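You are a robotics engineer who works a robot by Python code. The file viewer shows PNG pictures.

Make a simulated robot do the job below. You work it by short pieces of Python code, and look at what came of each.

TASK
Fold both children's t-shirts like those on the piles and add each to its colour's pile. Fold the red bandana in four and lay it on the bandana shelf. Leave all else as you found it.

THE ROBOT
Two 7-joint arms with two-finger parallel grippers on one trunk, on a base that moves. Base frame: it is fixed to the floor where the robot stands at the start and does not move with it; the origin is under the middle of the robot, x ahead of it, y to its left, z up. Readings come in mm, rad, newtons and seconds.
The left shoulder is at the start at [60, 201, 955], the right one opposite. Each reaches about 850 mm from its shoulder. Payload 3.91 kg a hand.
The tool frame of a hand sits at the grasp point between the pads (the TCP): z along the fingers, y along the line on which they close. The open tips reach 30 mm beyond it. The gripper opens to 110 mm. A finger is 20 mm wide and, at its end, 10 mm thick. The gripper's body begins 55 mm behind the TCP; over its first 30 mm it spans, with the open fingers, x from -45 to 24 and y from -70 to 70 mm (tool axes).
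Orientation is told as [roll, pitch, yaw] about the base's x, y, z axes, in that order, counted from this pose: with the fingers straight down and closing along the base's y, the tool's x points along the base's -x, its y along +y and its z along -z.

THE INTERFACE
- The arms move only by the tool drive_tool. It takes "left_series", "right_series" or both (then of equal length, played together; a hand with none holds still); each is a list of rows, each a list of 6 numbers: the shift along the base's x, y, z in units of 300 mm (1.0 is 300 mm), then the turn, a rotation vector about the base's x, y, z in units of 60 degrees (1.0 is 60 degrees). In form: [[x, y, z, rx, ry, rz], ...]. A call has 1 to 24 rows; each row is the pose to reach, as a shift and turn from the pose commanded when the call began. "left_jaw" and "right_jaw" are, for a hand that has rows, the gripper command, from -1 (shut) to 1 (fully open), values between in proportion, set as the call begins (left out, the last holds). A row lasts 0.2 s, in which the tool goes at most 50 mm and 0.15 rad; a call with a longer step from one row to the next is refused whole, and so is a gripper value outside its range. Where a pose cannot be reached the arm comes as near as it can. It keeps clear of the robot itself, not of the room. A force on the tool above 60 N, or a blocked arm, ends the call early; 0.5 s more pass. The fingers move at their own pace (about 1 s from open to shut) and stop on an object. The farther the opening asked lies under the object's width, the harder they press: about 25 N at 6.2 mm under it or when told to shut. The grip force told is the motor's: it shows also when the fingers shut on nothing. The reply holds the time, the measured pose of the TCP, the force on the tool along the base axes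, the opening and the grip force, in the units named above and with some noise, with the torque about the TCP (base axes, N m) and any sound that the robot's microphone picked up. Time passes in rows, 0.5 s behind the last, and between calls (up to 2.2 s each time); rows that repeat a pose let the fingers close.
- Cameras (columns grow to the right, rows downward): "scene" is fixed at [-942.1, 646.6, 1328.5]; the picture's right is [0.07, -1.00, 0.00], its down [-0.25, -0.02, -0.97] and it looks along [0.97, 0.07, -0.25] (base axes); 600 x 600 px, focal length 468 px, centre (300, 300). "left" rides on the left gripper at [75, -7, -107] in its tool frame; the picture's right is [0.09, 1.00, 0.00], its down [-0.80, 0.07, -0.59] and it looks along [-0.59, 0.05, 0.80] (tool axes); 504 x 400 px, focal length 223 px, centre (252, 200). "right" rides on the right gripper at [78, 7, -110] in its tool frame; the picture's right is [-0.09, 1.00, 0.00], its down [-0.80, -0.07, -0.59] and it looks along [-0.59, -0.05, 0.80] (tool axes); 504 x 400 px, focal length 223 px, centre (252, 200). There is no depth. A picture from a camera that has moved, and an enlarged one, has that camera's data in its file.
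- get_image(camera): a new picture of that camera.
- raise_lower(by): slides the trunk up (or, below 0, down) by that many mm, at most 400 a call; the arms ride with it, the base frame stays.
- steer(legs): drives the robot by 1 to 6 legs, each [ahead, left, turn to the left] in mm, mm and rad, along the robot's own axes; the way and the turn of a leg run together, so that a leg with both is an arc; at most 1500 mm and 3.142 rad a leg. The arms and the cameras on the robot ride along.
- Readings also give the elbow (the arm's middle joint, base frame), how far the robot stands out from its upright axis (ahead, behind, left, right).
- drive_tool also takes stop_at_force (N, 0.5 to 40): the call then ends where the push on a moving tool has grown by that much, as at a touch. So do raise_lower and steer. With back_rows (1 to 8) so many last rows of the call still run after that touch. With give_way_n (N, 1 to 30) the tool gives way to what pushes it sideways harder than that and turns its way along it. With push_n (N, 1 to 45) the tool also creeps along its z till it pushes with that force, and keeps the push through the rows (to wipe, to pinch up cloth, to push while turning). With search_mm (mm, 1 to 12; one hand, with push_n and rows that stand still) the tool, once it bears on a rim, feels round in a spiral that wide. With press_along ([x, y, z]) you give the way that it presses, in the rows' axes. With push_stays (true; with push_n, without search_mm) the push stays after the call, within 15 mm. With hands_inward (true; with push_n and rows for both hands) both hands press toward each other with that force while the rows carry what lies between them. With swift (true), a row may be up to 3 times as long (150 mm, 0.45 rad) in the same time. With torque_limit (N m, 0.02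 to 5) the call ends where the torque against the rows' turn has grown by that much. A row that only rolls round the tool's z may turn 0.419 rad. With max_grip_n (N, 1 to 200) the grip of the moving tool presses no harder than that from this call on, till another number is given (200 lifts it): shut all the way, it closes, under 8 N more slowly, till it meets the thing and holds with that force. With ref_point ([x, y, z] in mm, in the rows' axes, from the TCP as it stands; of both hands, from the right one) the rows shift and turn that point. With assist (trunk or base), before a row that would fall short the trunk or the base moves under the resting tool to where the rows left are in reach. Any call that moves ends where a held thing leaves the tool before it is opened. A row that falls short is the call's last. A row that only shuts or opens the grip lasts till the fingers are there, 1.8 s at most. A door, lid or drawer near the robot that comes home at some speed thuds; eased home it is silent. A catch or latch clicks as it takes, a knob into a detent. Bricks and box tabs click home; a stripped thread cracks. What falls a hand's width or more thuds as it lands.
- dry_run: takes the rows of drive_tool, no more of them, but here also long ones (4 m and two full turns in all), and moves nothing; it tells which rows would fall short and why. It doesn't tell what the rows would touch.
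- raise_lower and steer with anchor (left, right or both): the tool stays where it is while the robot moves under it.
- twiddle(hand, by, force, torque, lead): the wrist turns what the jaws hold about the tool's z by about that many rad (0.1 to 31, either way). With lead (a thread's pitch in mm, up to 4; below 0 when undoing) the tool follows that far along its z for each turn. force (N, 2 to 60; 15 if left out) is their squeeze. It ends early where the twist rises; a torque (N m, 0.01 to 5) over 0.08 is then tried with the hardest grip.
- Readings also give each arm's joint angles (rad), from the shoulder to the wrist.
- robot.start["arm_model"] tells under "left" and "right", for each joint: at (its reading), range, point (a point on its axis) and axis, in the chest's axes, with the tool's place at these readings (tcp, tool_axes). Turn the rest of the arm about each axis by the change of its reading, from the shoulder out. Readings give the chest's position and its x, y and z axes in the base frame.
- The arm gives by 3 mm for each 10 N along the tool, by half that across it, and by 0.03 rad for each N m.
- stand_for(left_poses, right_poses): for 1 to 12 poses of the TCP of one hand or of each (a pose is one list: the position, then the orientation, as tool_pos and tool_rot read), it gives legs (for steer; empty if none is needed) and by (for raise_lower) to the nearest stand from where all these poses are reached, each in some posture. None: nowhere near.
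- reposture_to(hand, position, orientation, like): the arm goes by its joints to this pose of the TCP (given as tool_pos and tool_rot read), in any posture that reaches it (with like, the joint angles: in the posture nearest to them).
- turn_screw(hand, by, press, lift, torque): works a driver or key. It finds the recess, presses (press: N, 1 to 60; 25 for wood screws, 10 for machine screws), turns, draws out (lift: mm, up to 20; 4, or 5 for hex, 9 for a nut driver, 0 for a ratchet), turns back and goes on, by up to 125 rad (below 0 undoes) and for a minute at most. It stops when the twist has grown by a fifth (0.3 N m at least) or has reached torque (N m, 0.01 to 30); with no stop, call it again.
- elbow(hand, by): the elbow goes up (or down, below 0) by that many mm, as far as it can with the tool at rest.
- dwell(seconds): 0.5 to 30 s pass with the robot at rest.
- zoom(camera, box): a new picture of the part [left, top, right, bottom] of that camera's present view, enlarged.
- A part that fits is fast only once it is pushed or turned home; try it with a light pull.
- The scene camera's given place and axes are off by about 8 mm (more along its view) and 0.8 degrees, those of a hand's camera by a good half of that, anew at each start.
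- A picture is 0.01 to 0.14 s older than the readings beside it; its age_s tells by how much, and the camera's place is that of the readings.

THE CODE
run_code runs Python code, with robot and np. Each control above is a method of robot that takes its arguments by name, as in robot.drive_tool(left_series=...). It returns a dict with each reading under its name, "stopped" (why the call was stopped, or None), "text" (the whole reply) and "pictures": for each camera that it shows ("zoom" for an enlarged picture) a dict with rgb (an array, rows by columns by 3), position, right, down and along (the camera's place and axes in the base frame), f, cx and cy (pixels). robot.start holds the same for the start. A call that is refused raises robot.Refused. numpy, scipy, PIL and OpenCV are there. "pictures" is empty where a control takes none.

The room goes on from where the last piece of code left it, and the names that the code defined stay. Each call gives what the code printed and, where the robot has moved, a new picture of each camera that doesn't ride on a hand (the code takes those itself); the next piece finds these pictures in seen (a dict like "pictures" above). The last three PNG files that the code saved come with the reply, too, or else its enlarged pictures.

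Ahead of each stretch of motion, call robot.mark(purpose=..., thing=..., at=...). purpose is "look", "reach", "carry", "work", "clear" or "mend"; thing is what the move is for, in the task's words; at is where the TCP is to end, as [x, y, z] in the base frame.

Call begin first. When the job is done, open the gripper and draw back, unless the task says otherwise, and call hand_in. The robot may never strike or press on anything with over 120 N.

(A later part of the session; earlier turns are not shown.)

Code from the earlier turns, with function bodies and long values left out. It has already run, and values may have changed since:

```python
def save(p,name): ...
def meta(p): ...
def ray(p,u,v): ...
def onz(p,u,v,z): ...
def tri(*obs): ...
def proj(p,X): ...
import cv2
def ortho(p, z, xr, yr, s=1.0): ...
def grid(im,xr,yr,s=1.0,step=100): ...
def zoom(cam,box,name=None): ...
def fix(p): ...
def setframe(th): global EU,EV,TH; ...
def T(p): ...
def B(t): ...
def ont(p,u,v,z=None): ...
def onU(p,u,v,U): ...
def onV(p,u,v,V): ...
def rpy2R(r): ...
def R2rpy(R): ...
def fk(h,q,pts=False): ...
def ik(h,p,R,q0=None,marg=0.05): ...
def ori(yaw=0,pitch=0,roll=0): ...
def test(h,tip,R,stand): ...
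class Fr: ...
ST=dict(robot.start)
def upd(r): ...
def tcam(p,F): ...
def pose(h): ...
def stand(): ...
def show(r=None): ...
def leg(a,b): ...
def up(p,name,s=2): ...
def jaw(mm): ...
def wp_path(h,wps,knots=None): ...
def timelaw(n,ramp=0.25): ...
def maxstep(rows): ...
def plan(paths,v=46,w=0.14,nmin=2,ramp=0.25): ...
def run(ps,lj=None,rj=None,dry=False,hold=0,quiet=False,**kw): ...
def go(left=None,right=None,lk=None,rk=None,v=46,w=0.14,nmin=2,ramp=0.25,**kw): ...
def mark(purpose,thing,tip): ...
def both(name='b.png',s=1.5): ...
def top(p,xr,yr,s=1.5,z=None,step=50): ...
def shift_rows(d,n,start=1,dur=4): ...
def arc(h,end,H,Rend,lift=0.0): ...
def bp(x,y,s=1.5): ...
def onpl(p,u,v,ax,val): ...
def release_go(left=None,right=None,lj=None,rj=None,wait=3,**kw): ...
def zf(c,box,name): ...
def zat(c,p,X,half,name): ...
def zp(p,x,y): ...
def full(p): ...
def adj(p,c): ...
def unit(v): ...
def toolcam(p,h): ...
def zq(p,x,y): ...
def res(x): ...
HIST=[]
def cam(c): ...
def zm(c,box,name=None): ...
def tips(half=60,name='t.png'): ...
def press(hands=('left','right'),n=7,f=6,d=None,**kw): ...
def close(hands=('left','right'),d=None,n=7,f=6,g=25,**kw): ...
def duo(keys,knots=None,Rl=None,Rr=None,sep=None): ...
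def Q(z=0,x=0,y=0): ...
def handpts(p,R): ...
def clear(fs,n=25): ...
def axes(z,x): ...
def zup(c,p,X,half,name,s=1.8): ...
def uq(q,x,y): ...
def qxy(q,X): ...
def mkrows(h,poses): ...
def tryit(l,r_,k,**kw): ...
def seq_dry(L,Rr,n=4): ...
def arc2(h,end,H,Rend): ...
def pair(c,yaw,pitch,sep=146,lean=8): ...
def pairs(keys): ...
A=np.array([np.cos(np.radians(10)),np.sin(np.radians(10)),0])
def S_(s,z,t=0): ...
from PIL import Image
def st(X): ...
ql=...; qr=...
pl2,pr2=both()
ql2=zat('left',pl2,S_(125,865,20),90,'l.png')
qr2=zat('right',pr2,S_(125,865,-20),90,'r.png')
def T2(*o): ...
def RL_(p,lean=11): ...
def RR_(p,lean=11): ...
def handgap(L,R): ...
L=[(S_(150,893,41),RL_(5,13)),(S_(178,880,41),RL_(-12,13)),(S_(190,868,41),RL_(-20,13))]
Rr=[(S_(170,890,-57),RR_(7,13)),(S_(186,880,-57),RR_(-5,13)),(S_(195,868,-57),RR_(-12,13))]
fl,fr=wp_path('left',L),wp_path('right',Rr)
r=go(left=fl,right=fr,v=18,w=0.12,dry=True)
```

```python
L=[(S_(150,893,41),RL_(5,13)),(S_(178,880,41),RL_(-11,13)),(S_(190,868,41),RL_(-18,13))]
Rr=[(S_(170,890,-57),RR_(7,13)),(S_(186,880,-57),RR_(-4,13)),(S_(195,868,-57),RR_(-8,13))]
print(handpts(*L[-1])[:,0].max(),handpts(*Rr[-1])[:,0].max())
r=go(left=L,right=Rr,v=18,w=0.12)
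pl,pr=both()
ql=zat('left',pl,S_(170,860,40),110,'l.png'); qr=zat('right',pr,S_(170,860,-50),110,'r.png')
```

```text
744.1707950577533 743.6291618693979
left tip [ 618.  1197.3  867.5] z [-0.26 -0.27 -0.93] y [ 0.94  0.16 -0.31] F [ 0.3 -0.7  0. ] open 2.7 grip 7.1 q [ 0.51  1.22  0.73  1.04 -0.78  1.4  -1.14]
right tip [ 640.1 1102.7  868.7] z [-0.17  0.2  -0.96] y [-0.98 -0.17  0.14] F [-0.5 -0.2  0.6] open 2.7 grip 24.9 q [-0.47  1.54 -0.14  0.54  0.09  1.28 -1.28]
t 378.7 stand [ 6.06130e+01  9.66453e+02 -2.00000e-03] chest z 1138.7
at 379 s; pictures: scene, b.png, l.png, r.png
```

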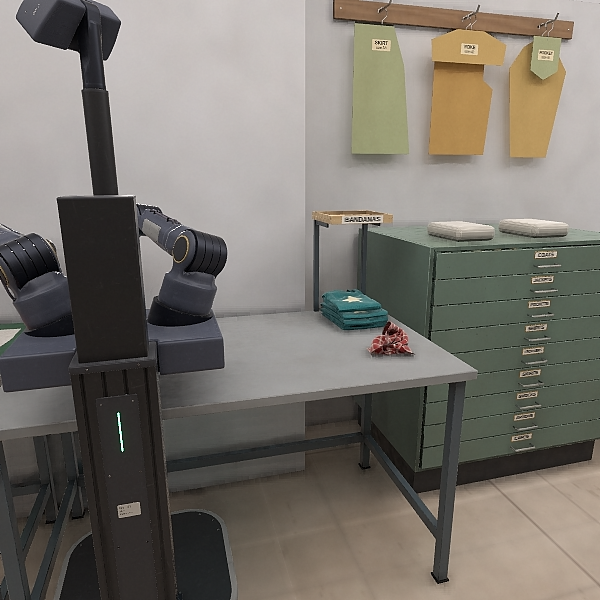

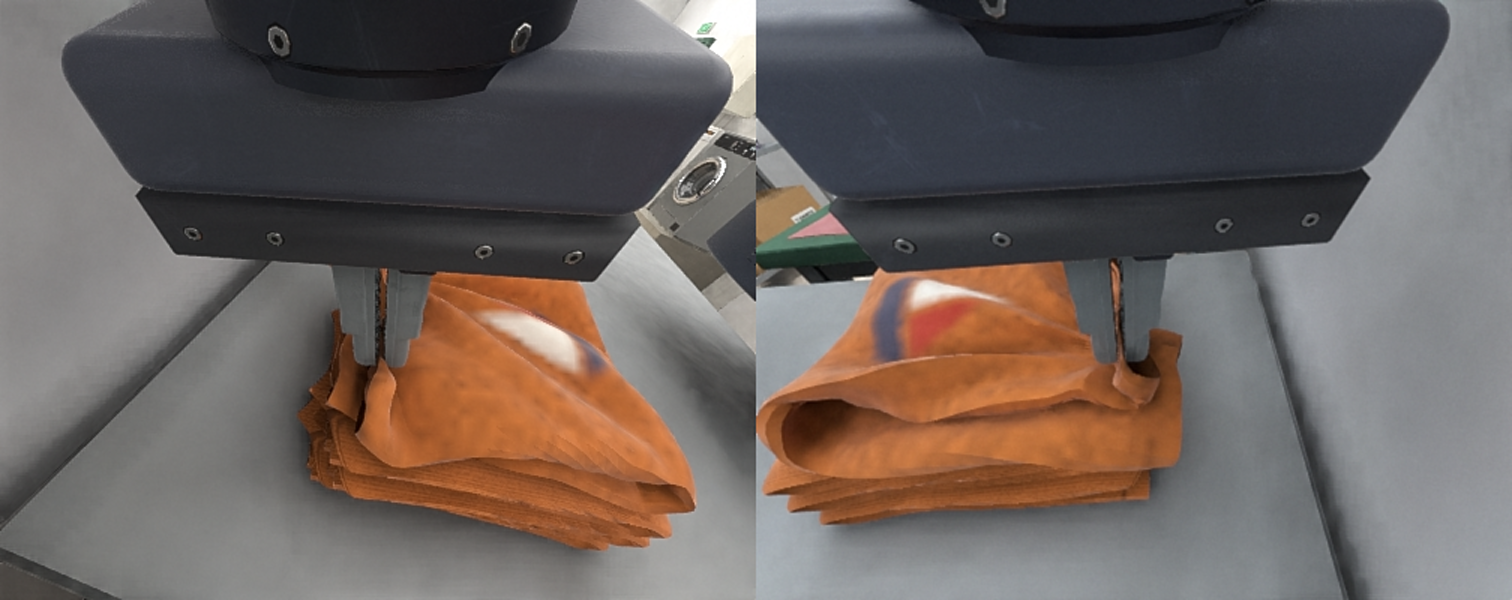

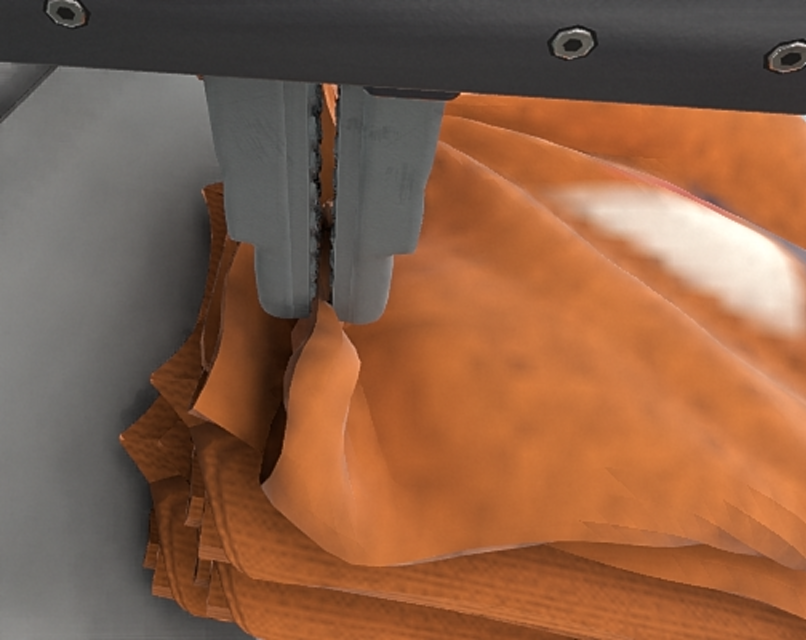

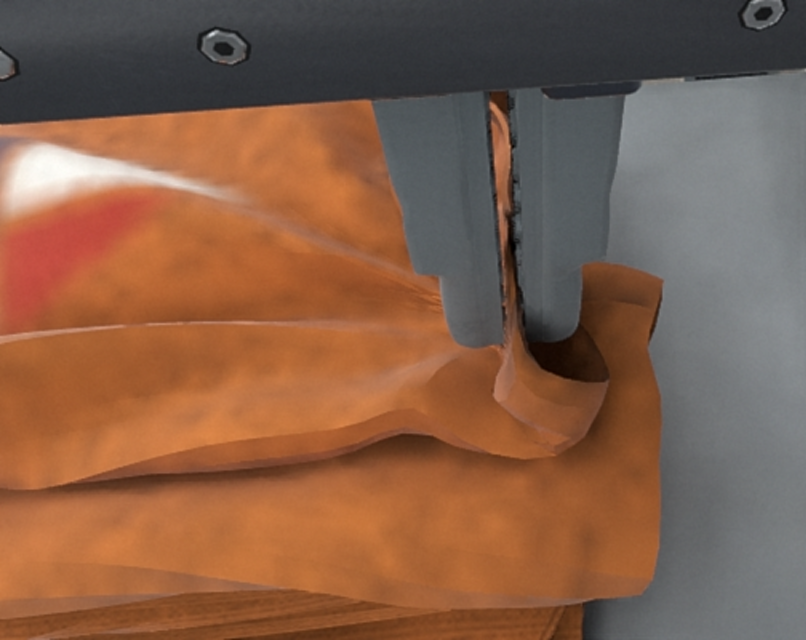

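```python
for z in (850,858,866):
    print(z,'R edge',st(onz(*zp(qr,250,465),z)),'R sh',st(onz(*zp(qr,555,455),z)),'L sh',st(onz(*zp(ql,265,485),z)),'L edge',st(onz(*zp(ql,370,563),z)), 'foldR',st(onz(pr,*bp(758,415),z)),'foldL',st(onz(pl,*bp(692,490),z)))
print('hemR',st(onz(*zp(qr,650,590),841)),'hemL',st(onz(*zp(ql,192,410),843)))
```

```text
850 R edge [137.2 -72.4 850. ] R sh [198.8 -81.7 850. ] L sh [192.8  79.3 850. ] L edge [172.   88.6 850. ] foldR [-17.6 -45.5 850. ] foldL [ -9.2  62.5 850. ]
858 R edge [141.6 -77.8 858. ] R sh [199.6 -86.6 858. ] L sh [194.8  83.5 858. ] L edge [175.1  92.3 858. ] foldR [ -4.2 -52.5 858. ] foldL [  4.6  67.8 858. ]
866 R edge [145.9 -83.3 866. ] R sh [200.4 -91.5 866. ] L sh [196.7  87.8 866. ] L edge [178.3  96.  866. ] foldR [  9.2 -59.5 866. ] foldL [ 18.3  73.  866. ]
hemR [ 211.9 -105.1  841. ] hemL [207.9  64.1 843. ]
at 379 s; pictures: none, as the robot has not moved
```

```python
r=go(left=[(S_(184,862,36),RL_(-18,13))],right=[(S_(187,862,-66),RR_(-8,13))],v=6,nmin=2)
mark('clear','orange t-shirt',S_(170,925,-8))
L=[(S_(198,863,36),RL_(-14,13)),(S_(203,885,38),RL_(-8,13)),(S_(165,925,55),RL_(0,11))]
Rr=[(S_(200,863,-66),RR_(-6,13)),(S_(204,885,-66),RR_(-2,13)),(S_(165,925,-66),RR_(2,11))]
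print(max(handpts(*w)[:,0].max() for w in L+Rr))
fl,fr=wp_path('left',L,[0.4,0.62,1]),wp_path('right',Rr,[0.4,0.62,1])
ps=plan({'left':fl,'right':fr},v=22,w=0.1)
ps={h:[pose(h)]*1+p for h,p in ps.items()}
r=run(ps,dry=True)
if 'every row' in r['text']:
    r=run(ps,lj=20,rj=20,max_grip_n=200)
    pl,pr=both()
    ql=zat('left',pl,S_(110,860,40),130,'l.png'); qr=zat('right',pr,S_(110,860,-50),130,'r.png')
```

```text
left tip [ 613.6 1191.8  862. ] z [-0.26 -0.27 -0.93] y [ 0.94  0.17 -0.31] F [ 0.5 -0.7  0.5] open 2.7 grip 6.9 q [ 0.52  1.22  0.73  1.08 -0.78  1.36 -1.11]
right tip [ 634.5 1092.   862.5] z [-0.17  0.2  -0.97] y [-0.98 -0.17  0.14] F [0.8 1.9 2.2] open 2.7 grip 25.2 q [-0.46  1.5  -0.14  0.64  0.09  1.22 -1.3 ]
t 380.0 stand [ 6.07410e+01  9.66514e+02 -2.00000e-03] chest z 1138.7
740.9973310615169
10 rows; every row is in reach
left tip [ 590.7 1206.7  925.1] z [ 0.04 -0.19 -0.98] y [0.98 0.18 0.  ] F [ 0.6 -0.8  0.4] open 19.9 grip 0.1 q [ 0.65  0.89  0.78  1.55 -0.9   1.03 -0.96]
right tip [ 611.7 1086.4  923.6] z [-0.    0.2  -0.98] y [-0.98 -0.17 -0.03] F [ 0.1 -0.  -0.3] open 19.9 grip 0.1 q [-0.6   1.21 -0.21  1.08  0.08  0.94 -1.28]
t 383.2 stand [ 6.07410e+01  9.66514e+02 -2.00000e-03] chest z 1138.9
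at 383 s; pictures: scene, b.png, l.png, r.png
```

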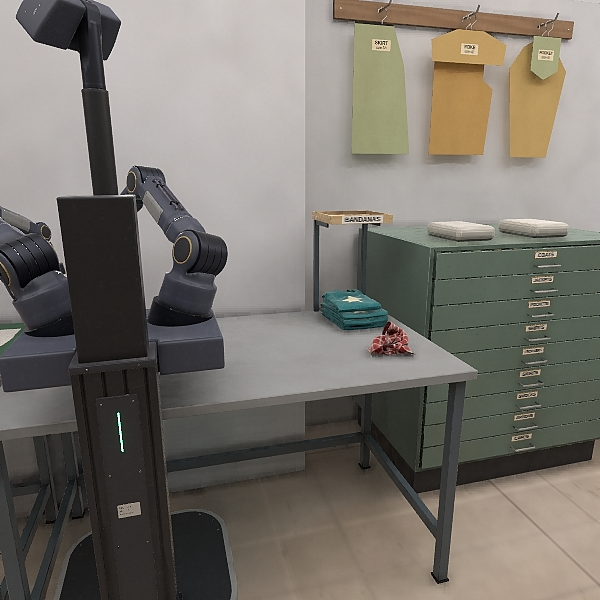

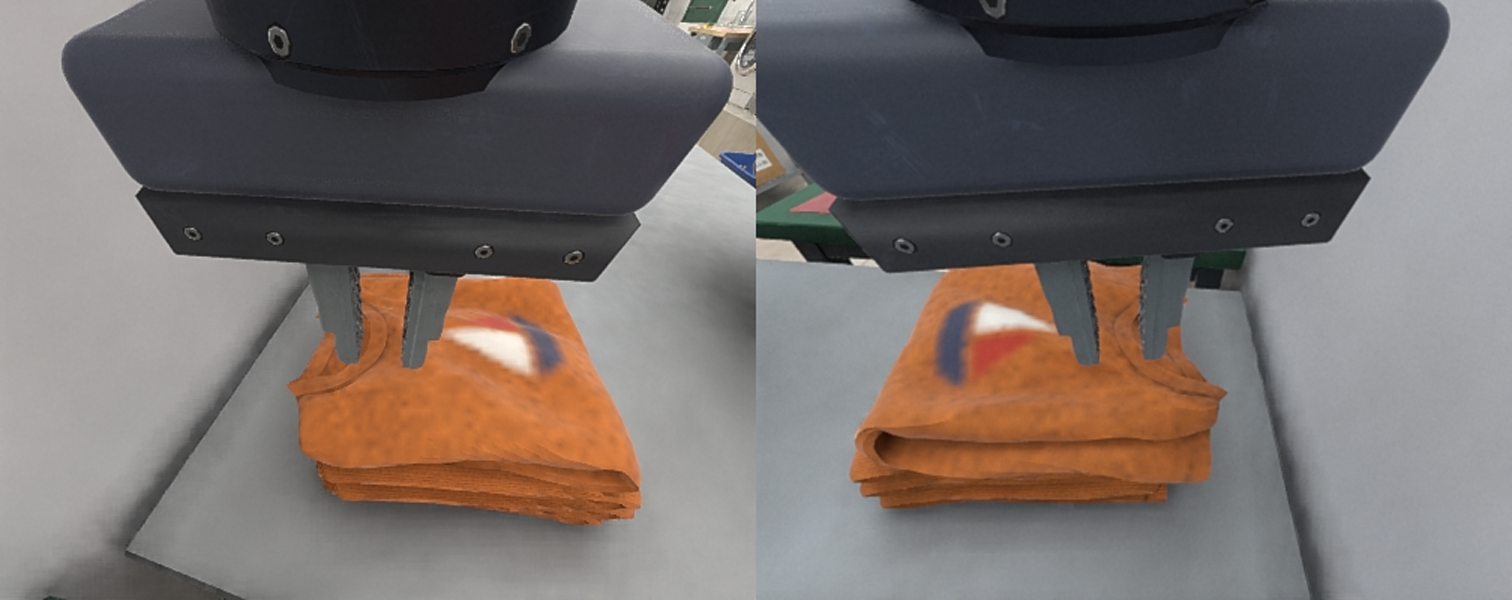

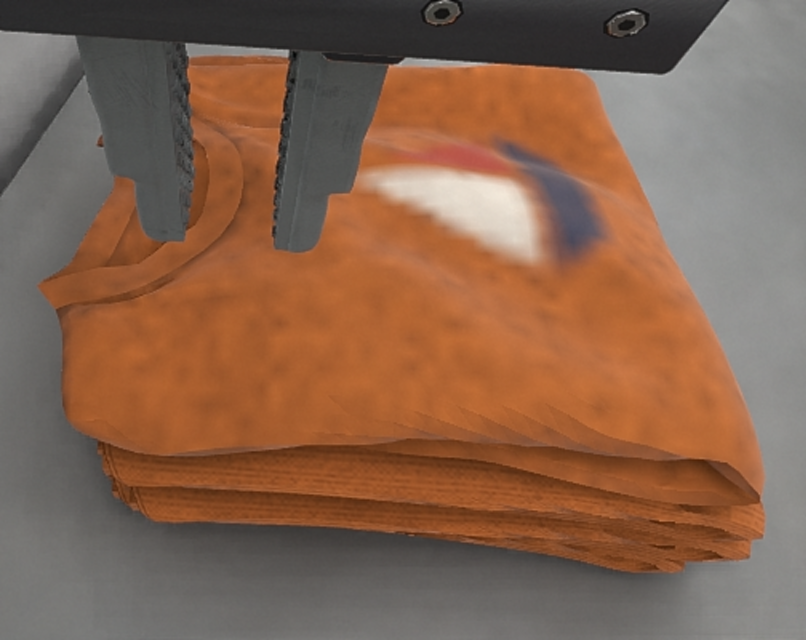

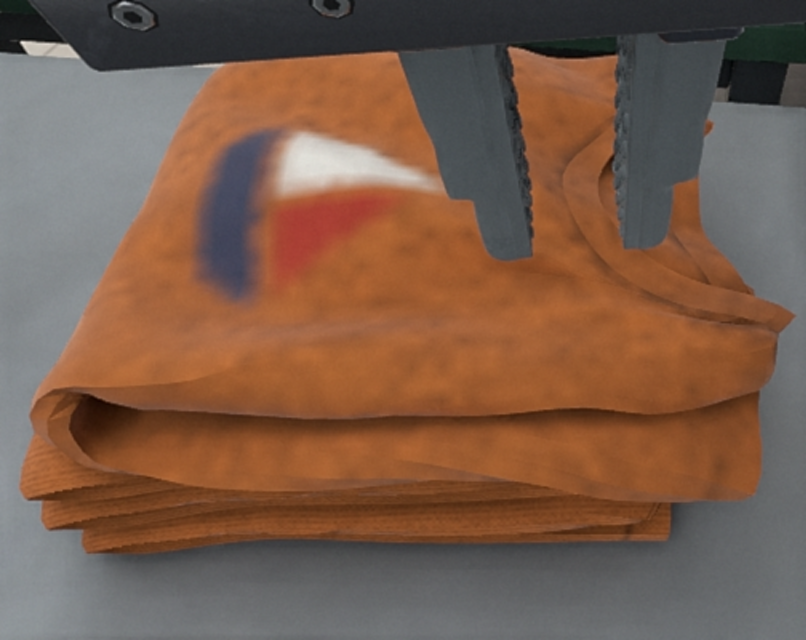

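```python
mark('work','orange t-shirt: pat the fold flat',S_(60,848,-5))
L=[(S_(85,915,50),RL_(0,9)),(S_(60,885,48),RL_(0,9)),(S_(60,853,48),RL_(0,9))]
Rr=[(S_(85,915,-60),RR_(0,9)),(S_(60,885,-58),RR_(0,9)),(S_(60,853,-58),RR_(0,9))]
print(handgap(L[-1],Rr[-1]))
r=go(left=L,right=Rr,v=32,dry=True)
if 'every row' in r['text']:
    r=go(left=L,right=Rr,v=32,lj=70,rj=70)
    r=press(n=6,f=8)
    pl,pr=both()
```

```text
43.70190840327684
6 rows; every row is in reach
left tip [ 489.  1181.2  855.1] z [ 0.03 -0.16 -0.99] y [0.98 0.17 0.  ] F [ 0.7 -0.8  6.5] open 69.4 grip 0.0 q [ 0.66  0.85  0.62  1.95 -1.14  0.71 -0.65]
right tip [ 506.5 1077.6  854.4] z [-0.02  0.15 -0.99] y [-0.98 -0.17 -0.  ] F [-0.2  0.8  3. ] open 69.0 grip 0.0 q [-0.69  1.18 -0.2   1.49  0.06  0.61 -1.19]
t 384.8 stand [ 6.07410e+01  9.66514e+02 -2.00000e-03] chest z 1139.4
left tip [ 489.2 1180.9  854.4] z [ 0.03 -0.16 -0.99] y [0.98 0.17 0.01] F [ 0.5 -0.4  9.3] open 69.4 grip 0.1 q [ 0.66  0.85  0.62  1.96 -1.14  0.71 -0.64]
right tip [ 506.5 1078.   852.7] z [-0.02  0.15 -0.99] y [-0.98 -0.17 -0.  ] F [-0.3  0.4  7. ] open 69.0 grip 0.0 q [-0.69  1.18 -0.2   1.49  0.06  0.61 -1.19]
t 386.2 stand [ 6.07410e+01  9.66514e+02 -2.00000e-03] chest z 1139.2
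at 386 s; pictures: scene, b.png
```

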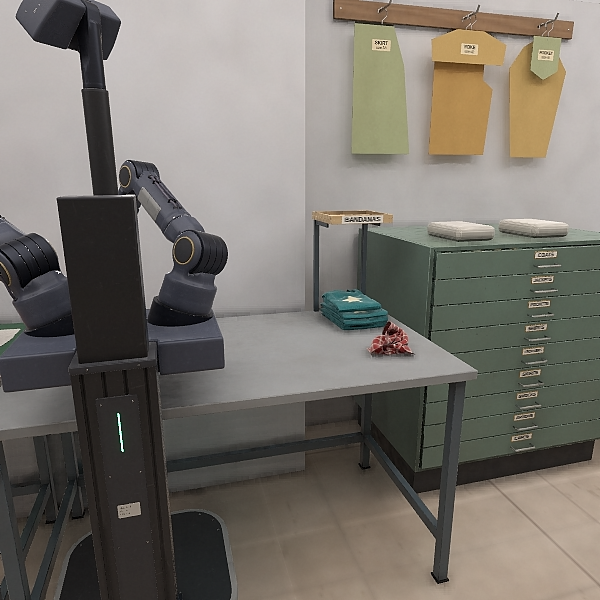

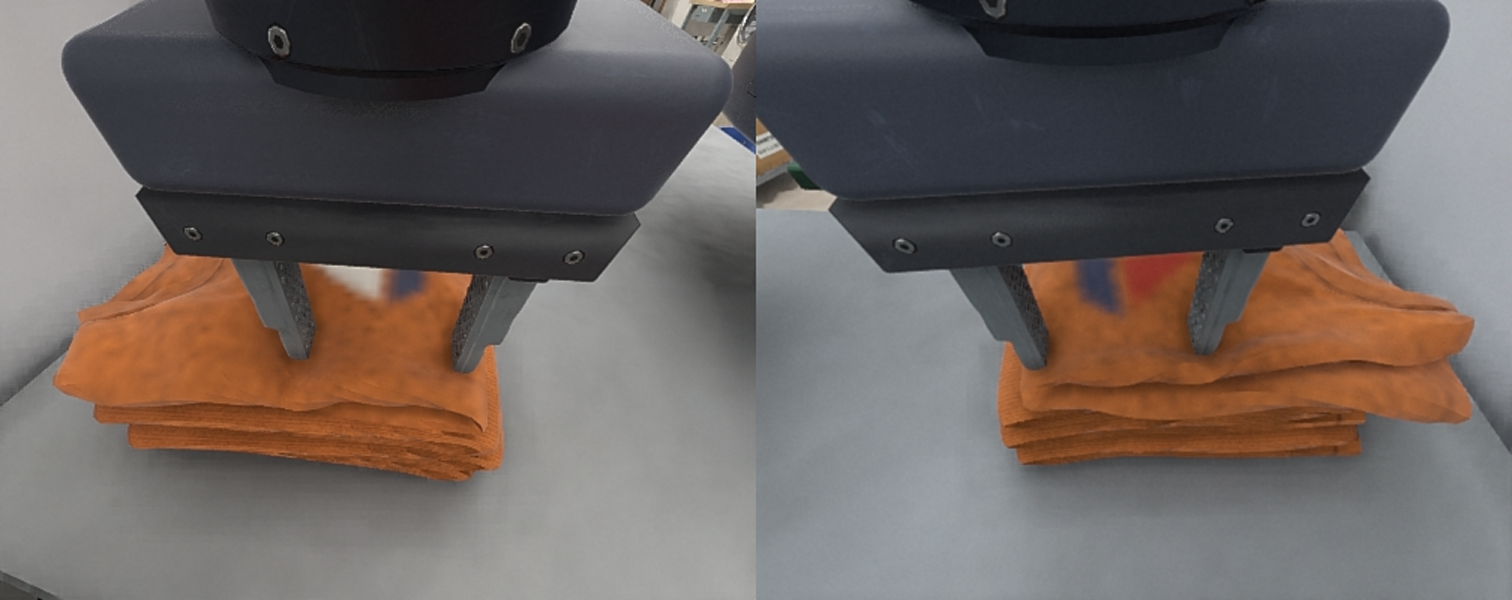

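```python
p=cam('scene'); u,v=proj(p,[220,165,810]); print(u,v)
qs=zm('scene',[u-35,v-35,u+35,v+35]); Image.fromarray(cv2.resize(qs['rgb'],None,fx=1.5,fy=1.5,interpolation=cv2.INTER_CUBIC)).save('s.png')
print(len(HIST),[(i,c,round(t)) for i,(c,t,q) in enumerate(HIST) if c!='scene' and np.linalg.norm(q['position']-np.array([220,165,810]))<520])
```

```text
392.95182758507167 340.93790628818886
134 [(1, 'right', 30), (3, 'right', 36), (5, 'right', 39), (7, 'right', 43), (9, 'right', 47), (11, 'right', 50), (13, 'right', 58), (15, 'right', 59), (17, 'right', 64), (19, 'right', 68), (21, 'right', 75), (31, 'left', 99), (32, 'right', 99), (33, 'left', 99), (34, 'right', 99), (35, 'left', 109), (36, 'right', 109), (37, 'left', 112), (38, 'right', 112), (39, 'left', 118), (40, 'right', 118), (41, 'left', 120), (42, 'right', 120), (43, 'left', 122), (44, 'right', 122), (45, 'left', 129), (46, 'right', 129), (47, 'left', 134), (48, 'right', 134), (49, 'left', 142), (50, 'right', 142), (51, 'left', 145), (52, 'right', 145), (54, 'right', 150), (55, 'right', 154), (56, 'right', 156), (57, 'right', 161), (58, 'right', 169), (69, 'right', 214), (71, 'right', 225), (72, 'right', 230), (73, 'right', 242), (74, 'right', 248), (76, 'right', 252), (77, 'right', 255), (81, 'right', 270), (83, 'right', 274), (85, 'right', 278), (87, 'right', 287), (101, 'right', 330), (103, 'right', 340)]
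at 386 s; pictures: s.png
```

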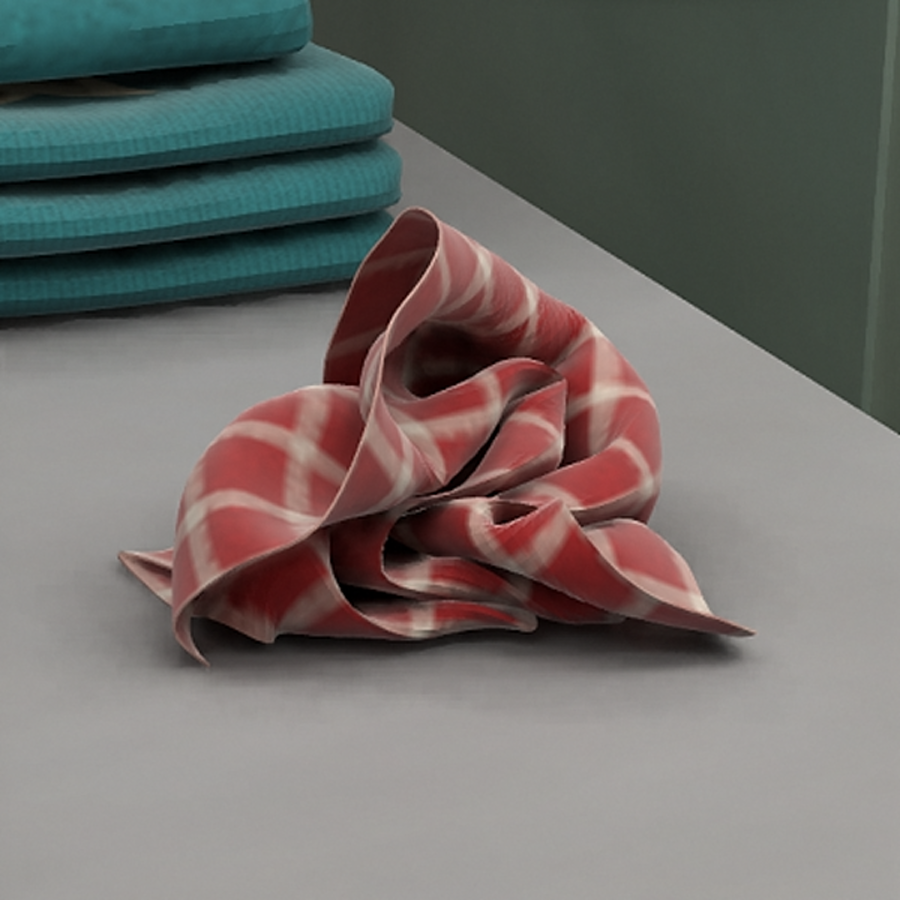

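```python
X=np.array([220,165,805.]); c=[]
for i,(cn,t,q) in enumerate(HIST):
    if cn=='scene': continue
    d=X-q['position']; z=d@q['along']
    if z<50: continue
    u,v=proj(q,X)
    if 20<u<484 and 20<v<380:
        h=int(120*223/z); x0,x1,y0,y1=max(0,int(u-h)),min(504,int(u+h)),max(0,int(v-h)),min(400,int(v+h))
        im=q['rgb'][y0:y1,x0:x1].astype(int); red=((im[...,0]>im[...,1]+35)&(im[...,0]>im[...,2]+30)&(abs(im[...,1]-im[...,2])<25)).sum()
        c.append((red,i,round(np.linalg.norm(d)),q['position'].round()))
c.sort(key=lambda a:-a[0]); print(c[:12])
ims=[]
for red,i,d,_ in c[:6]:
    q=HIST[i][2]; im=top(q,(80,380),(20,320),s=1.6,z=800); ims.append(np.array(im))
Image.fromarray(np.vstack([np.hstack(ims[:3]),np.hstack(ims[3:6])])).save('o.png')
```

```text
[(np.int64(3120), 41, 475, array([526., 495., 956.])), (np.int64(2932), 45, 459, array([528., 484., 922.])), (np.int64(2662), 39, 461, array([526., 488., 924.])), (np.int64(2551), 37, 463, array([526., 481., 949.])), (np.int64(2515), 43, 453, array([529., 469., 938.])), (np.int64(1200), 78, 1030, array([ 357., 1017., 1367.])), (np.int64(1053), 65, 936, array([ 106., 1030., 1143.])), (np.int64(970), 70, 978, array([ 180.,  929., 1413.])), (np.int64(512), 75, 923, array([ 133.,  874., 1390.])), (np.int64(224), 63, 1341, array([ 175., 1446., 1198.])), (np.int64(66), 35, 518, array([ 463.,  551., 1051.])), (np.int64(0), 4, 781, array([ 481.,  855., 1062.]))]
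at 386 s; pictures: o.png
```

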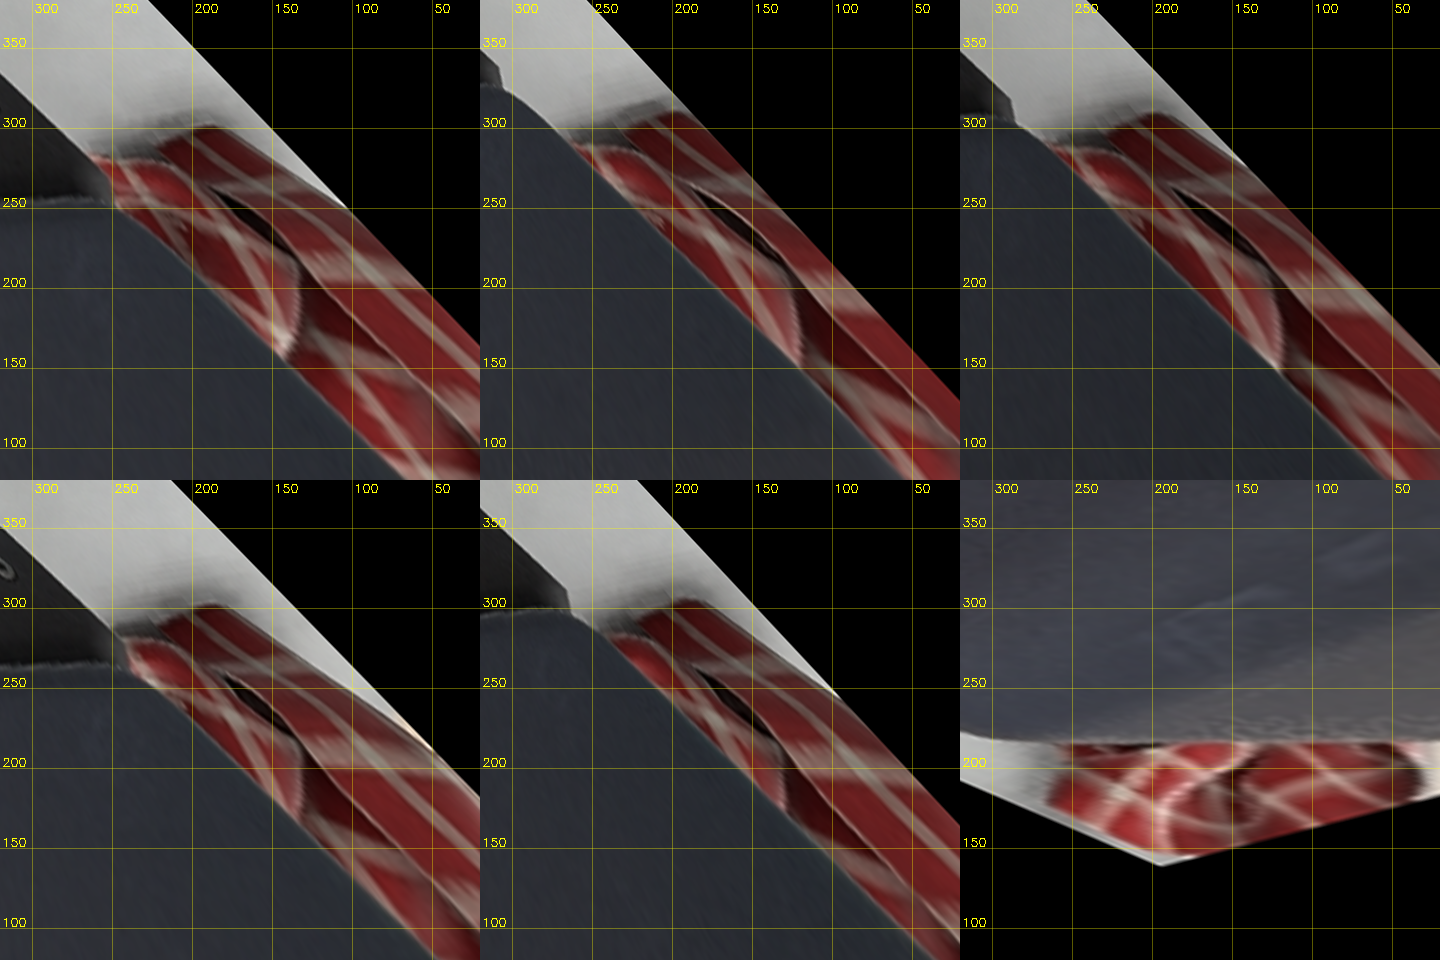

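```python
for nm,(x,y) in dict(A=(207,665),B=(755,632),C=(120,553),D=(270,642)).items():
    print(nm,[onz(qs,x/1.5,y/1.5,z).round() for z in (781,790,800)])
for S in [(-130,520,1139,0),(-130,470,1139,0),(-100,520,1139,0)]:
    print(S)
    for h,tip,R in [('left',(190,270,940),ori(-90,0,-10)),('left',(160,255,782),ori(-90,0,-5)),('right',(190,100,940),ori(90,0,8)),('right',(130,70,782),ori(90,0,0)),('right',(130,70,782),ori(45,0,0)),('left',(430,760,795),ori(-90,-35,-20)),('right',(430,360,795),ori(90,-35,20)),('left',(150,760,980),ori(-90,10,-20)),('right',(150,360,980),ori(90,10,20))]:
        print('  ',h,tip,test(h,tip,R,S))
```

```text
A [array([177., 253., 781.]), array([156., 263., 790.]), array([133., 273., 800.])]
B [array([161., 113., 781.]), array([140., 125., 790.]), array([117., 139., 800.])]
C [array([254., 243., 781.]), array([232., 253., 790.]), array([208., 264., 800.])]
D [array([187., 232., 781.]), array([166., 242., 790.]), array([143., 253., 800.])]
(-130, 520, 1139, 0)
   left (190, 270, 940) (array([-0.8 ,  1.14,  0.29,  1.45, -0.53,  0.8 , -0.21]), np.float64(0.0))
   left (160, 255, 782) (array([-0.9 ,  1.51,  0.18,  1.31, -0.58,  0.63, -0.12]), np.float64(0.0))
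   right (190, 100, 940) (array([ 0.68,  0.32, -0.03,  1.96, -0.22,  0.74, -2.12]), np.float64(0.0))
   right (130, 70, 782) (array([ 0.98,  0.71,  0.05,  2.04, -1.14,  0.26, -1.42]), np.float64(0.0))
   right (130, 70, 782) (array([ 0.91,  0.7 , -0.04,  2.04, -1.01,  0.21, -0.74]), np.float64(0.0))
   left (430, 760, 795) (array([ 0.24,  1.7 ,  0.09,  0.08, -0.23,  1.91, -1.82]), np.float64(11.5))
   right (430, 360, 795) (array([ 0.13,  1.75,  0.08,  0.08, -0.15,  1.89, -1.69]), np.float64(5.6))
   left (150, 760, 980) (array([ 0.46,  0.02, -0.01,  2.44,  0.16,  0.53, -2.17]), np.float64(0.0))
   right (150, 360, 980) (array([-0.06,  0.07, -0.14,  2.54,  0.06,  0.35, -1.71]), np.float64(0.1))
(-130, 470, 1139, 0)
   left (190, 270, 940) (array([-0.72,  1.04,  0.3 ,  1.63, -0.57,  0.72, -0.21]), np.float64(0.0))
   left (160, 255, 782) (array([-0.86,  1.42,  0.13,  1.51, -0.63,  0.51, -0.09]), np.float64(0.0))
   right (190, 100, 940) (array([ 0.56,  0.29, -0.04,  2.08, -0.27,  0.67, -1.97]), np.float64(0.0))
   right (130, 70, 782) (array([ 0.62,  0.74, -0.27,  2.16, -1.47,  0.07, -0.91]), np.float64(0.1))
   right (130, 70, 782) (array([ 0.56,  0.75, -0.33,  2.16, -1.24,  0.02, -0.33]), np.float64(0.0))
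   left (430, 760, 795) (array([ 0.31,  1.67,  0.06,  0.08, -0.25,  1.9 , -1.89]), np.float64(18.6))
   right (430, 360, 795) (array([ 0.05,  1.78,  0.1 ,  0.08, -0.13,  1.87, -1.61]), np.float64(5.7))
   left (150, 760, 980) (array([ 0.59,  0.04, -0.07,  2.34,  0.18,  0.63, -2.37]), np.float64(0.0))
   right (150, 360, 980) (array([ 0.1 ,  0.17,  0.29,  2.55, -0.31,  0.27, -1.09]), np.float64(0.1))
(-100, 520, 1139, 0)
   left (190, 270, 940) (array([-0.84,  1.11,  0.29,  1.52, -0.53,  0.76, -0.14]), np.float64(0.0))
   left (160, 255, 782) (array([-0.96,  1.49,  0.17,  1.37, -0.58,  0.59, -0.05]), np.float64(0.0))
   right (190, 100, 940) (array([ 0.66,  0.27, -0.12,  2.03, -0.19,  0.7 , -2.21]), np.float64(0.0))
   right (130, 70, 782) (array([ 1.  ,  0.68, -0.01,  2.1 , -1.24,  0.19, -1.37]), np.float64(0.1))
   right (130, 70, 782) (array([ 0.94,  0.69, -0.09,  2.1 , -1.12,  0.14, -0.69]), np.float64(0.0))
   left (430, 760, 795) (array([ 0.29,  1.57,  0.18,  0.41, -0.31,  1.78, -1.77]), np.float64(0.1))
   right (430, 360, 795) (array([ 0.18,  1.56,  0.21,  0.52, -0.27,  1.68, -1.63]), np.float64(0.0))
   left (150, 760, 980) (array([ 0.3 , -0.06, -0.24,  2.52,  0.15,  0.54, -2.23]), np.float64(0.0))
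   right (150, 360, 980) (array([-0.45,  0.  , -0.55,  2.6 ,  0.04,  0.39, -1.7 ]), np.float64(6.4))
at 386 s; pictures: none, as the robot has not moved
```

```python
S1=np.array([-115,490,0.]); s0=stand(); off=np.array([s0[0]-S1[0],s0[1]-S1[1],0])
Lh=np.array([195,272,945.]); Rh=np.array([195,112,945.])
L=[(S_(58,905,48),RL_(0,9)),(S_(20,945,-30),ori(-85,0,-9)),(Lh+off,ori(-90,0,-10))]
Rr=[(S_(58,905,-58),RR_(0,9)),(S_(10,945,-170),ori(95,0,8)),(Rh+off,ori(90,0,8))]
fl,fr=wp_path('left',L,[0.14,0.36,1]),wp_path('right',Rr,[0.14,0.36,1])
print(min(handgap(fl(s),fr(s)) for s in np.linspace(0,1,30)))
r=go(left=fl,right=fr,dry=True)
if 'every row' in r['text']:
    mark('clear','orange t-shirt',Lh+off)
    r=go(left=fl,right=fr,lj=70,rj=70)
    mark('reach','red bandana',Rh)
    lg=leg(stand(),S1); lg=[lg[0]*1.03,lg[1]*1.03,lg[2]]
    r=upd(robot.steer(legs=[lg])); show(r)
    pl,pr=both()
    ql=zat('left',pl,[215,190,810],95,'l.png'); qr=zat('right',pr,[215,190,810],95,'r.png')
```

```text
42.43294409412609
20 rows; every row is in reach
left tip [370.7 749.9 943.1] z [-0.01 -0.17 -0.99] y [ 1.   -0.   -0.01] F [ 0.1 -0.8  0.1] open 69.8 grip 0.0 q [-0.49  1.19  0.72  1.61 -1.02  0.96  0.11]
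right tip [371.3 589.  941.1] z [-0.    0.14 -0.99] y [-1. -0.  0.] F [-0.1 -0.1 -0.4] open 69.4 grip 0.1 q [ 0.26  0.28 -0.44  2.1  -0.08  0.66 -2.18]
t 391.3 stand [ 6.0707e+01  9.6642e+02 -2.0000e-03] chest z 1138.0
left tip [191.2 279.  943.1] z [-0.01 -0.17 -0.99] y [ 1.    0.   -0.01] F [ 0.2 -0.8  0. ] open 69.8 grip 0.0 q [-0.49  1.19  0.72  1.61 -1.02  0.96  0.11]
right tip [192.3 118.1 941.7] z [-0.    0.14 -0.99] y [-1.   -0.01  0.  ] F [-0.4 -0.2 -0.1] open 69.4 grip 0.0 q [ 0.26  0.28 -0.44  2.1  -0.08  0.66 -2.18]
t 394.4 stand [-1.17617e+02  4.90251e+02  4.00000e-03] chest z 1138.1
at 394 s; pictures: scene, b.png, l.png, r.png
```

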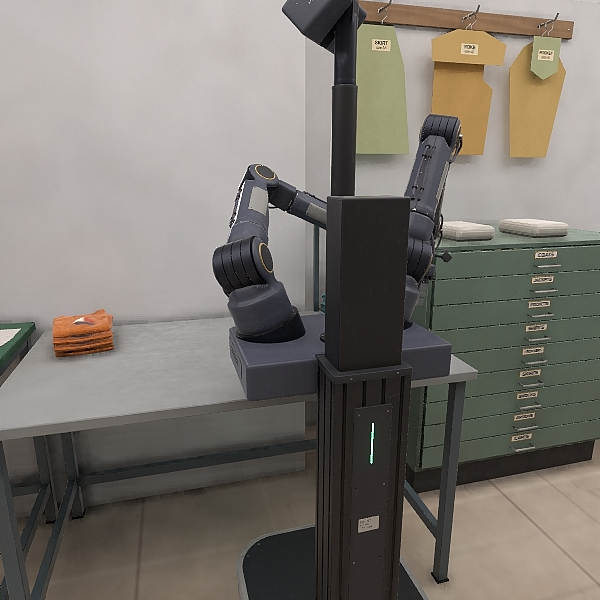

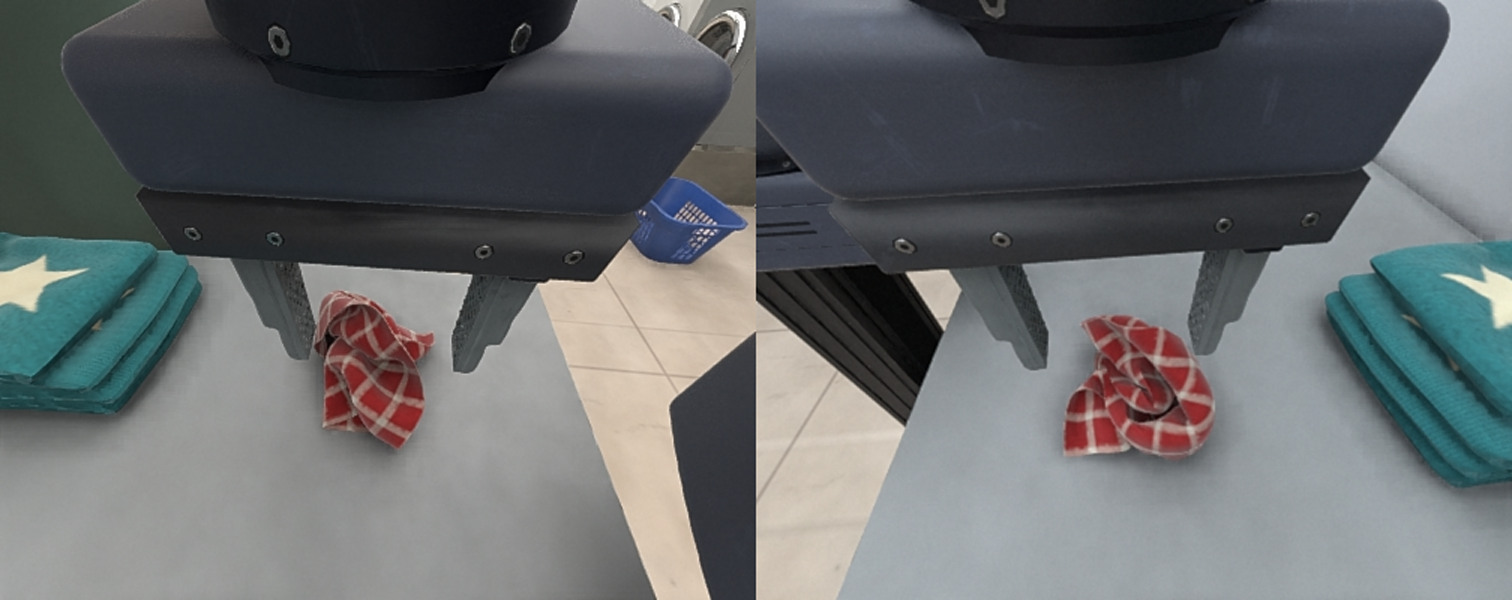

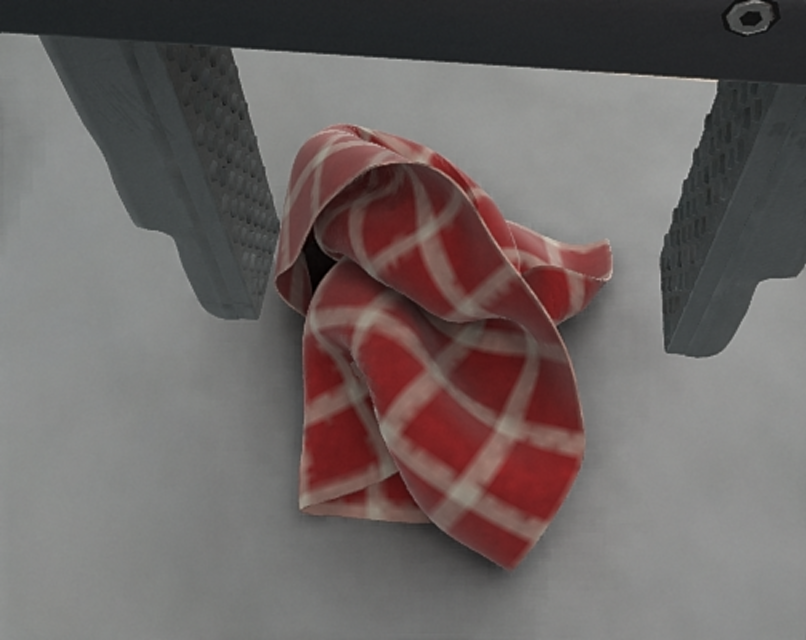

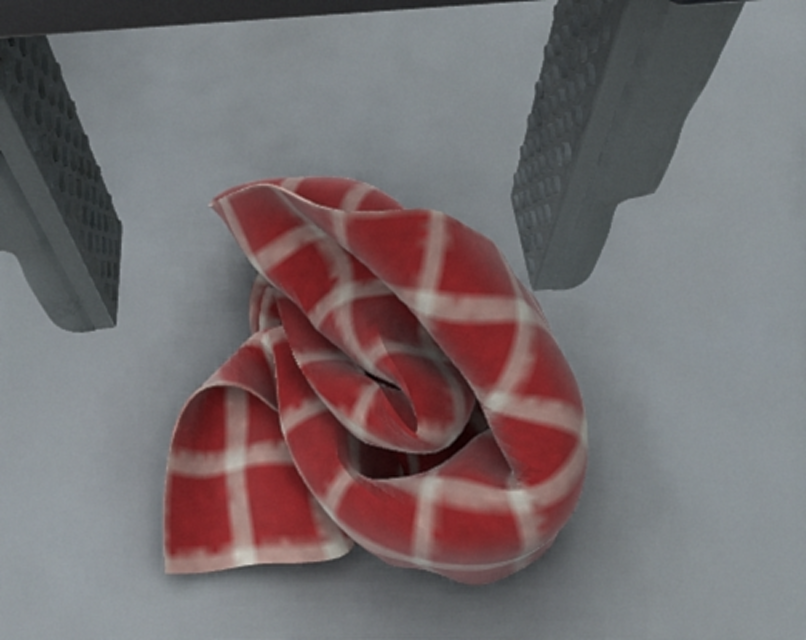

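```python
def big(c,p,X,half,name,s=2.4):
    u,v=proj(p,X); q=zm(c,[u-half,v-half*.8,u+half,v+half*.8]); Image.fromarray(cv2.resize(q['rgb'][::-1,::-1],None,fx=s,fy=s,interpolation=cv2.INTER_CUBIC)).save(name); q['s']=s; return q
def bq(q,x,y): return (q,q['rgb'].shape[1]-x/q['s'],q['rgb'].shape[0]-y/q['s'])
q1=big('left',pl,[205,205,812],68,'l.png'); q2=big('right',pr,[210,165,812],68,'r.png')
p=cam('scene'); u,v=proj(p,[500,1130,830]); q=zm('scene',[u-50,v-50,u+50,v+50],'s.png')
```

```text
at 394 s; pictures: l.png, r.png, s.png
```

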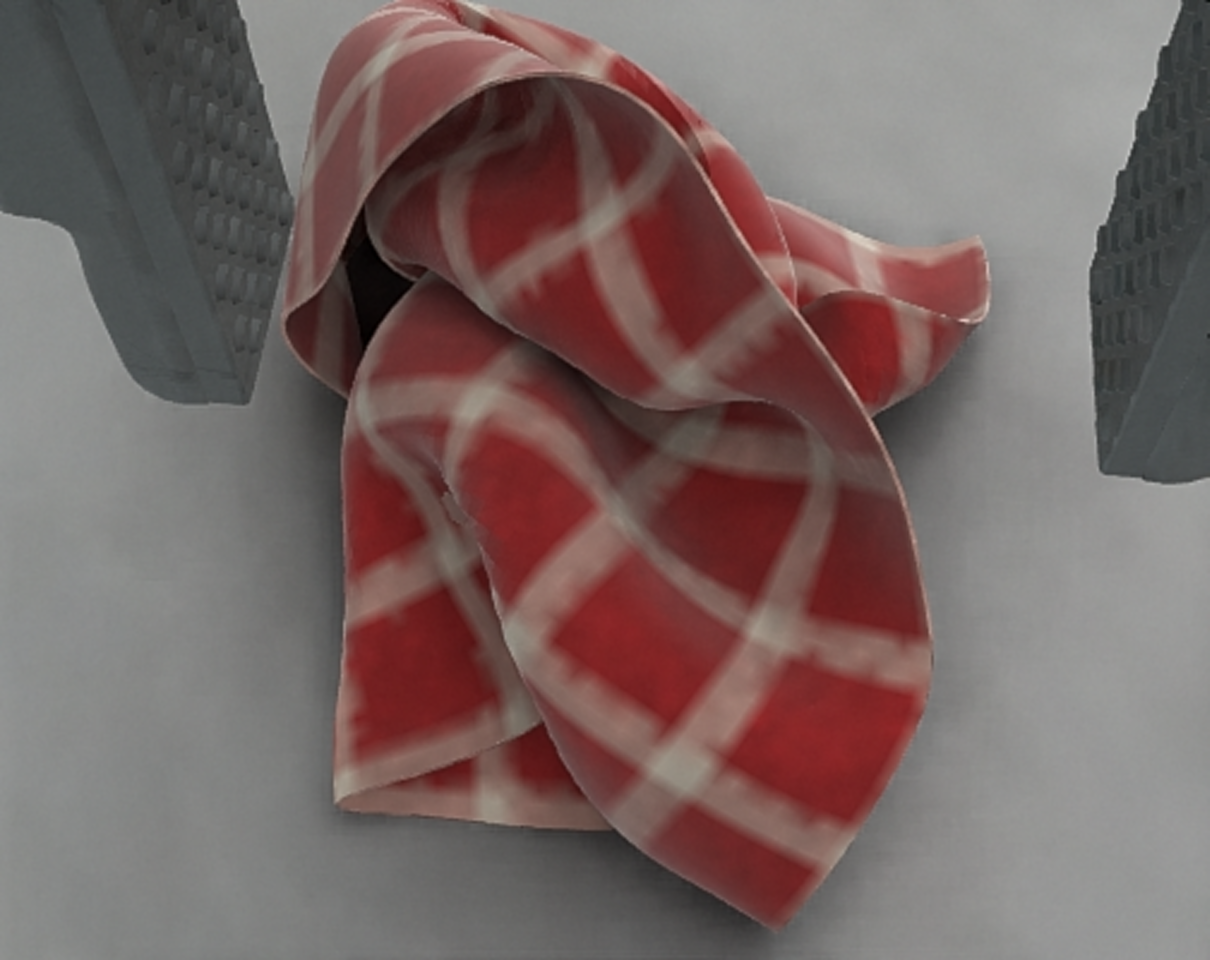

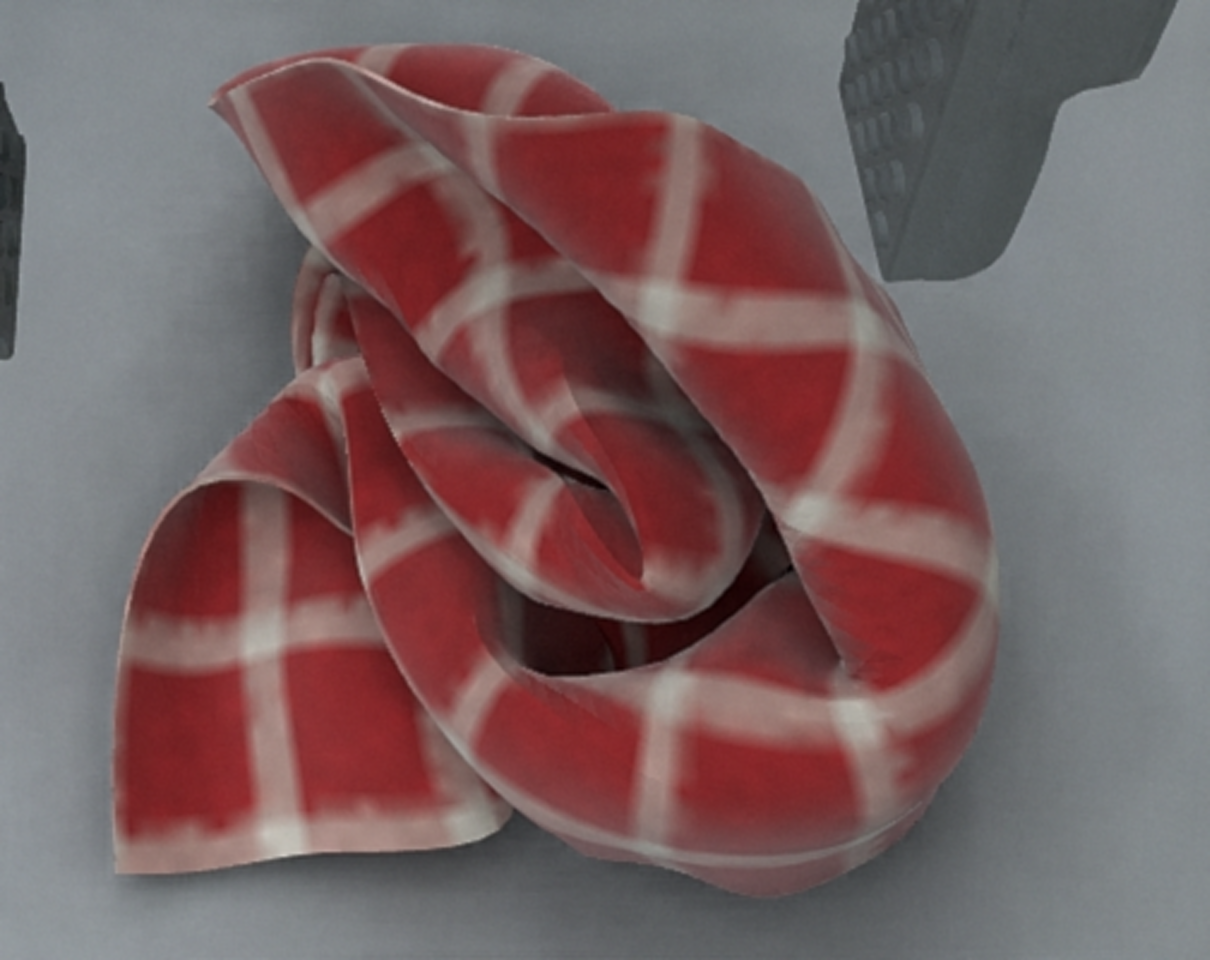

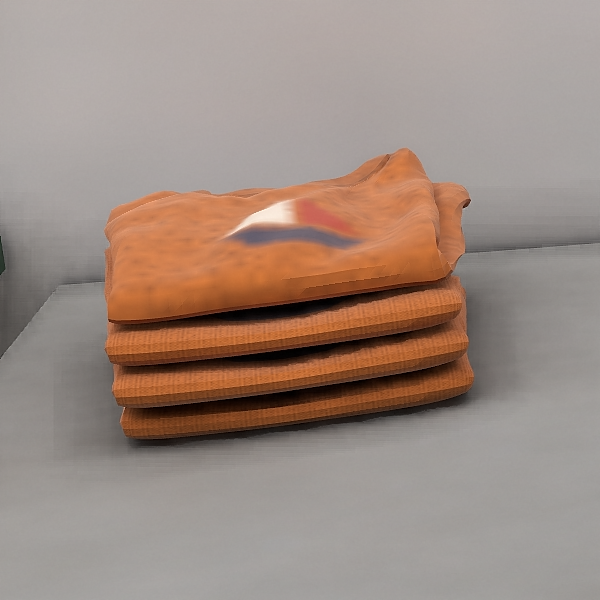

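```python
print('A tip',tri(bq(q1,780,930),bq(q2,212,102)),tri(bq(q1,780,930),bq(q2,212,102),(qs,207/1.5,665/1.5)))
print('E1 s1',tri(bq(q1,835,850),bq(q2,238,88)))
print('E1 s2',tri(bq(q1,930,665),bq(q2,345,64)))
print('E1 s3',tri(bq(q1,890,470),bq(q2,478,114)))
print('E1 s4',tri(bq(q1,785,300),bq(q2,683,115)))
print('B',tri(bq(q1,978,237),bq(q2,115,872)),tri(bq(q1,978,237),bq(q2,115,872),(qs,755/1.5,632/1.5)))
for z in (785,795,805,815):
    print(z,'short edge',onz(*bq(q1,625,835),z).round(),'X11',onz(*bq(q1,680,770),z).round(),'X12',onz(*bq(q1,770,625),z).round(),'X21',onz(*bq(q1,520,640),z).round())
q3=big('left',pl,[185,255,795],36,'l.png',2)
```

```text
A tip (array([159.9, 262.5, 790.1]), [11.7, 11.7]) (array([159.6, 262.1, 789.3]), [12.0, 11.5, 1.0])
E1 s1 (array([159.7, 255.8, 800.8]), [5.2, 5.2])
E1 s2 (array([165.1, 239.9, 824.8]), [10.7, 10.7])
E1 s3 (array([179.3, 216.4, 838.1]), [17.8, 17.8])
E1 s4 (array([202.1, 198.2, 855.4]), [23.7, 23.7])
B (array([138.3, 124.9, 787. ]), [0.5, 0.5]) (array([138.9, 125.4, 789.2]), [1.2, 1.4, 1.3])
785 short edge [195. 250. 785.] X11 [188. 239. 785.] X12 [175. 212. 785.] X21 [216. 219. 785.]
795 short edge [195. 255. 795.] X11 [188. 244. 795.] X12 [176. 218. 795.] X21 [215. 225. 795.]
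805 short edge [195. 259. 805.] X11 [188. 249. 805.] X12 [176. 224. 805.] X21 [214. 231. 805.]
815 short edge [195. 264. 815.] X11 [188. 254. 815.] X12 [177. 230. 815.] X21 [213. 236. 815.]
at 394 s; pictures: l.png
```

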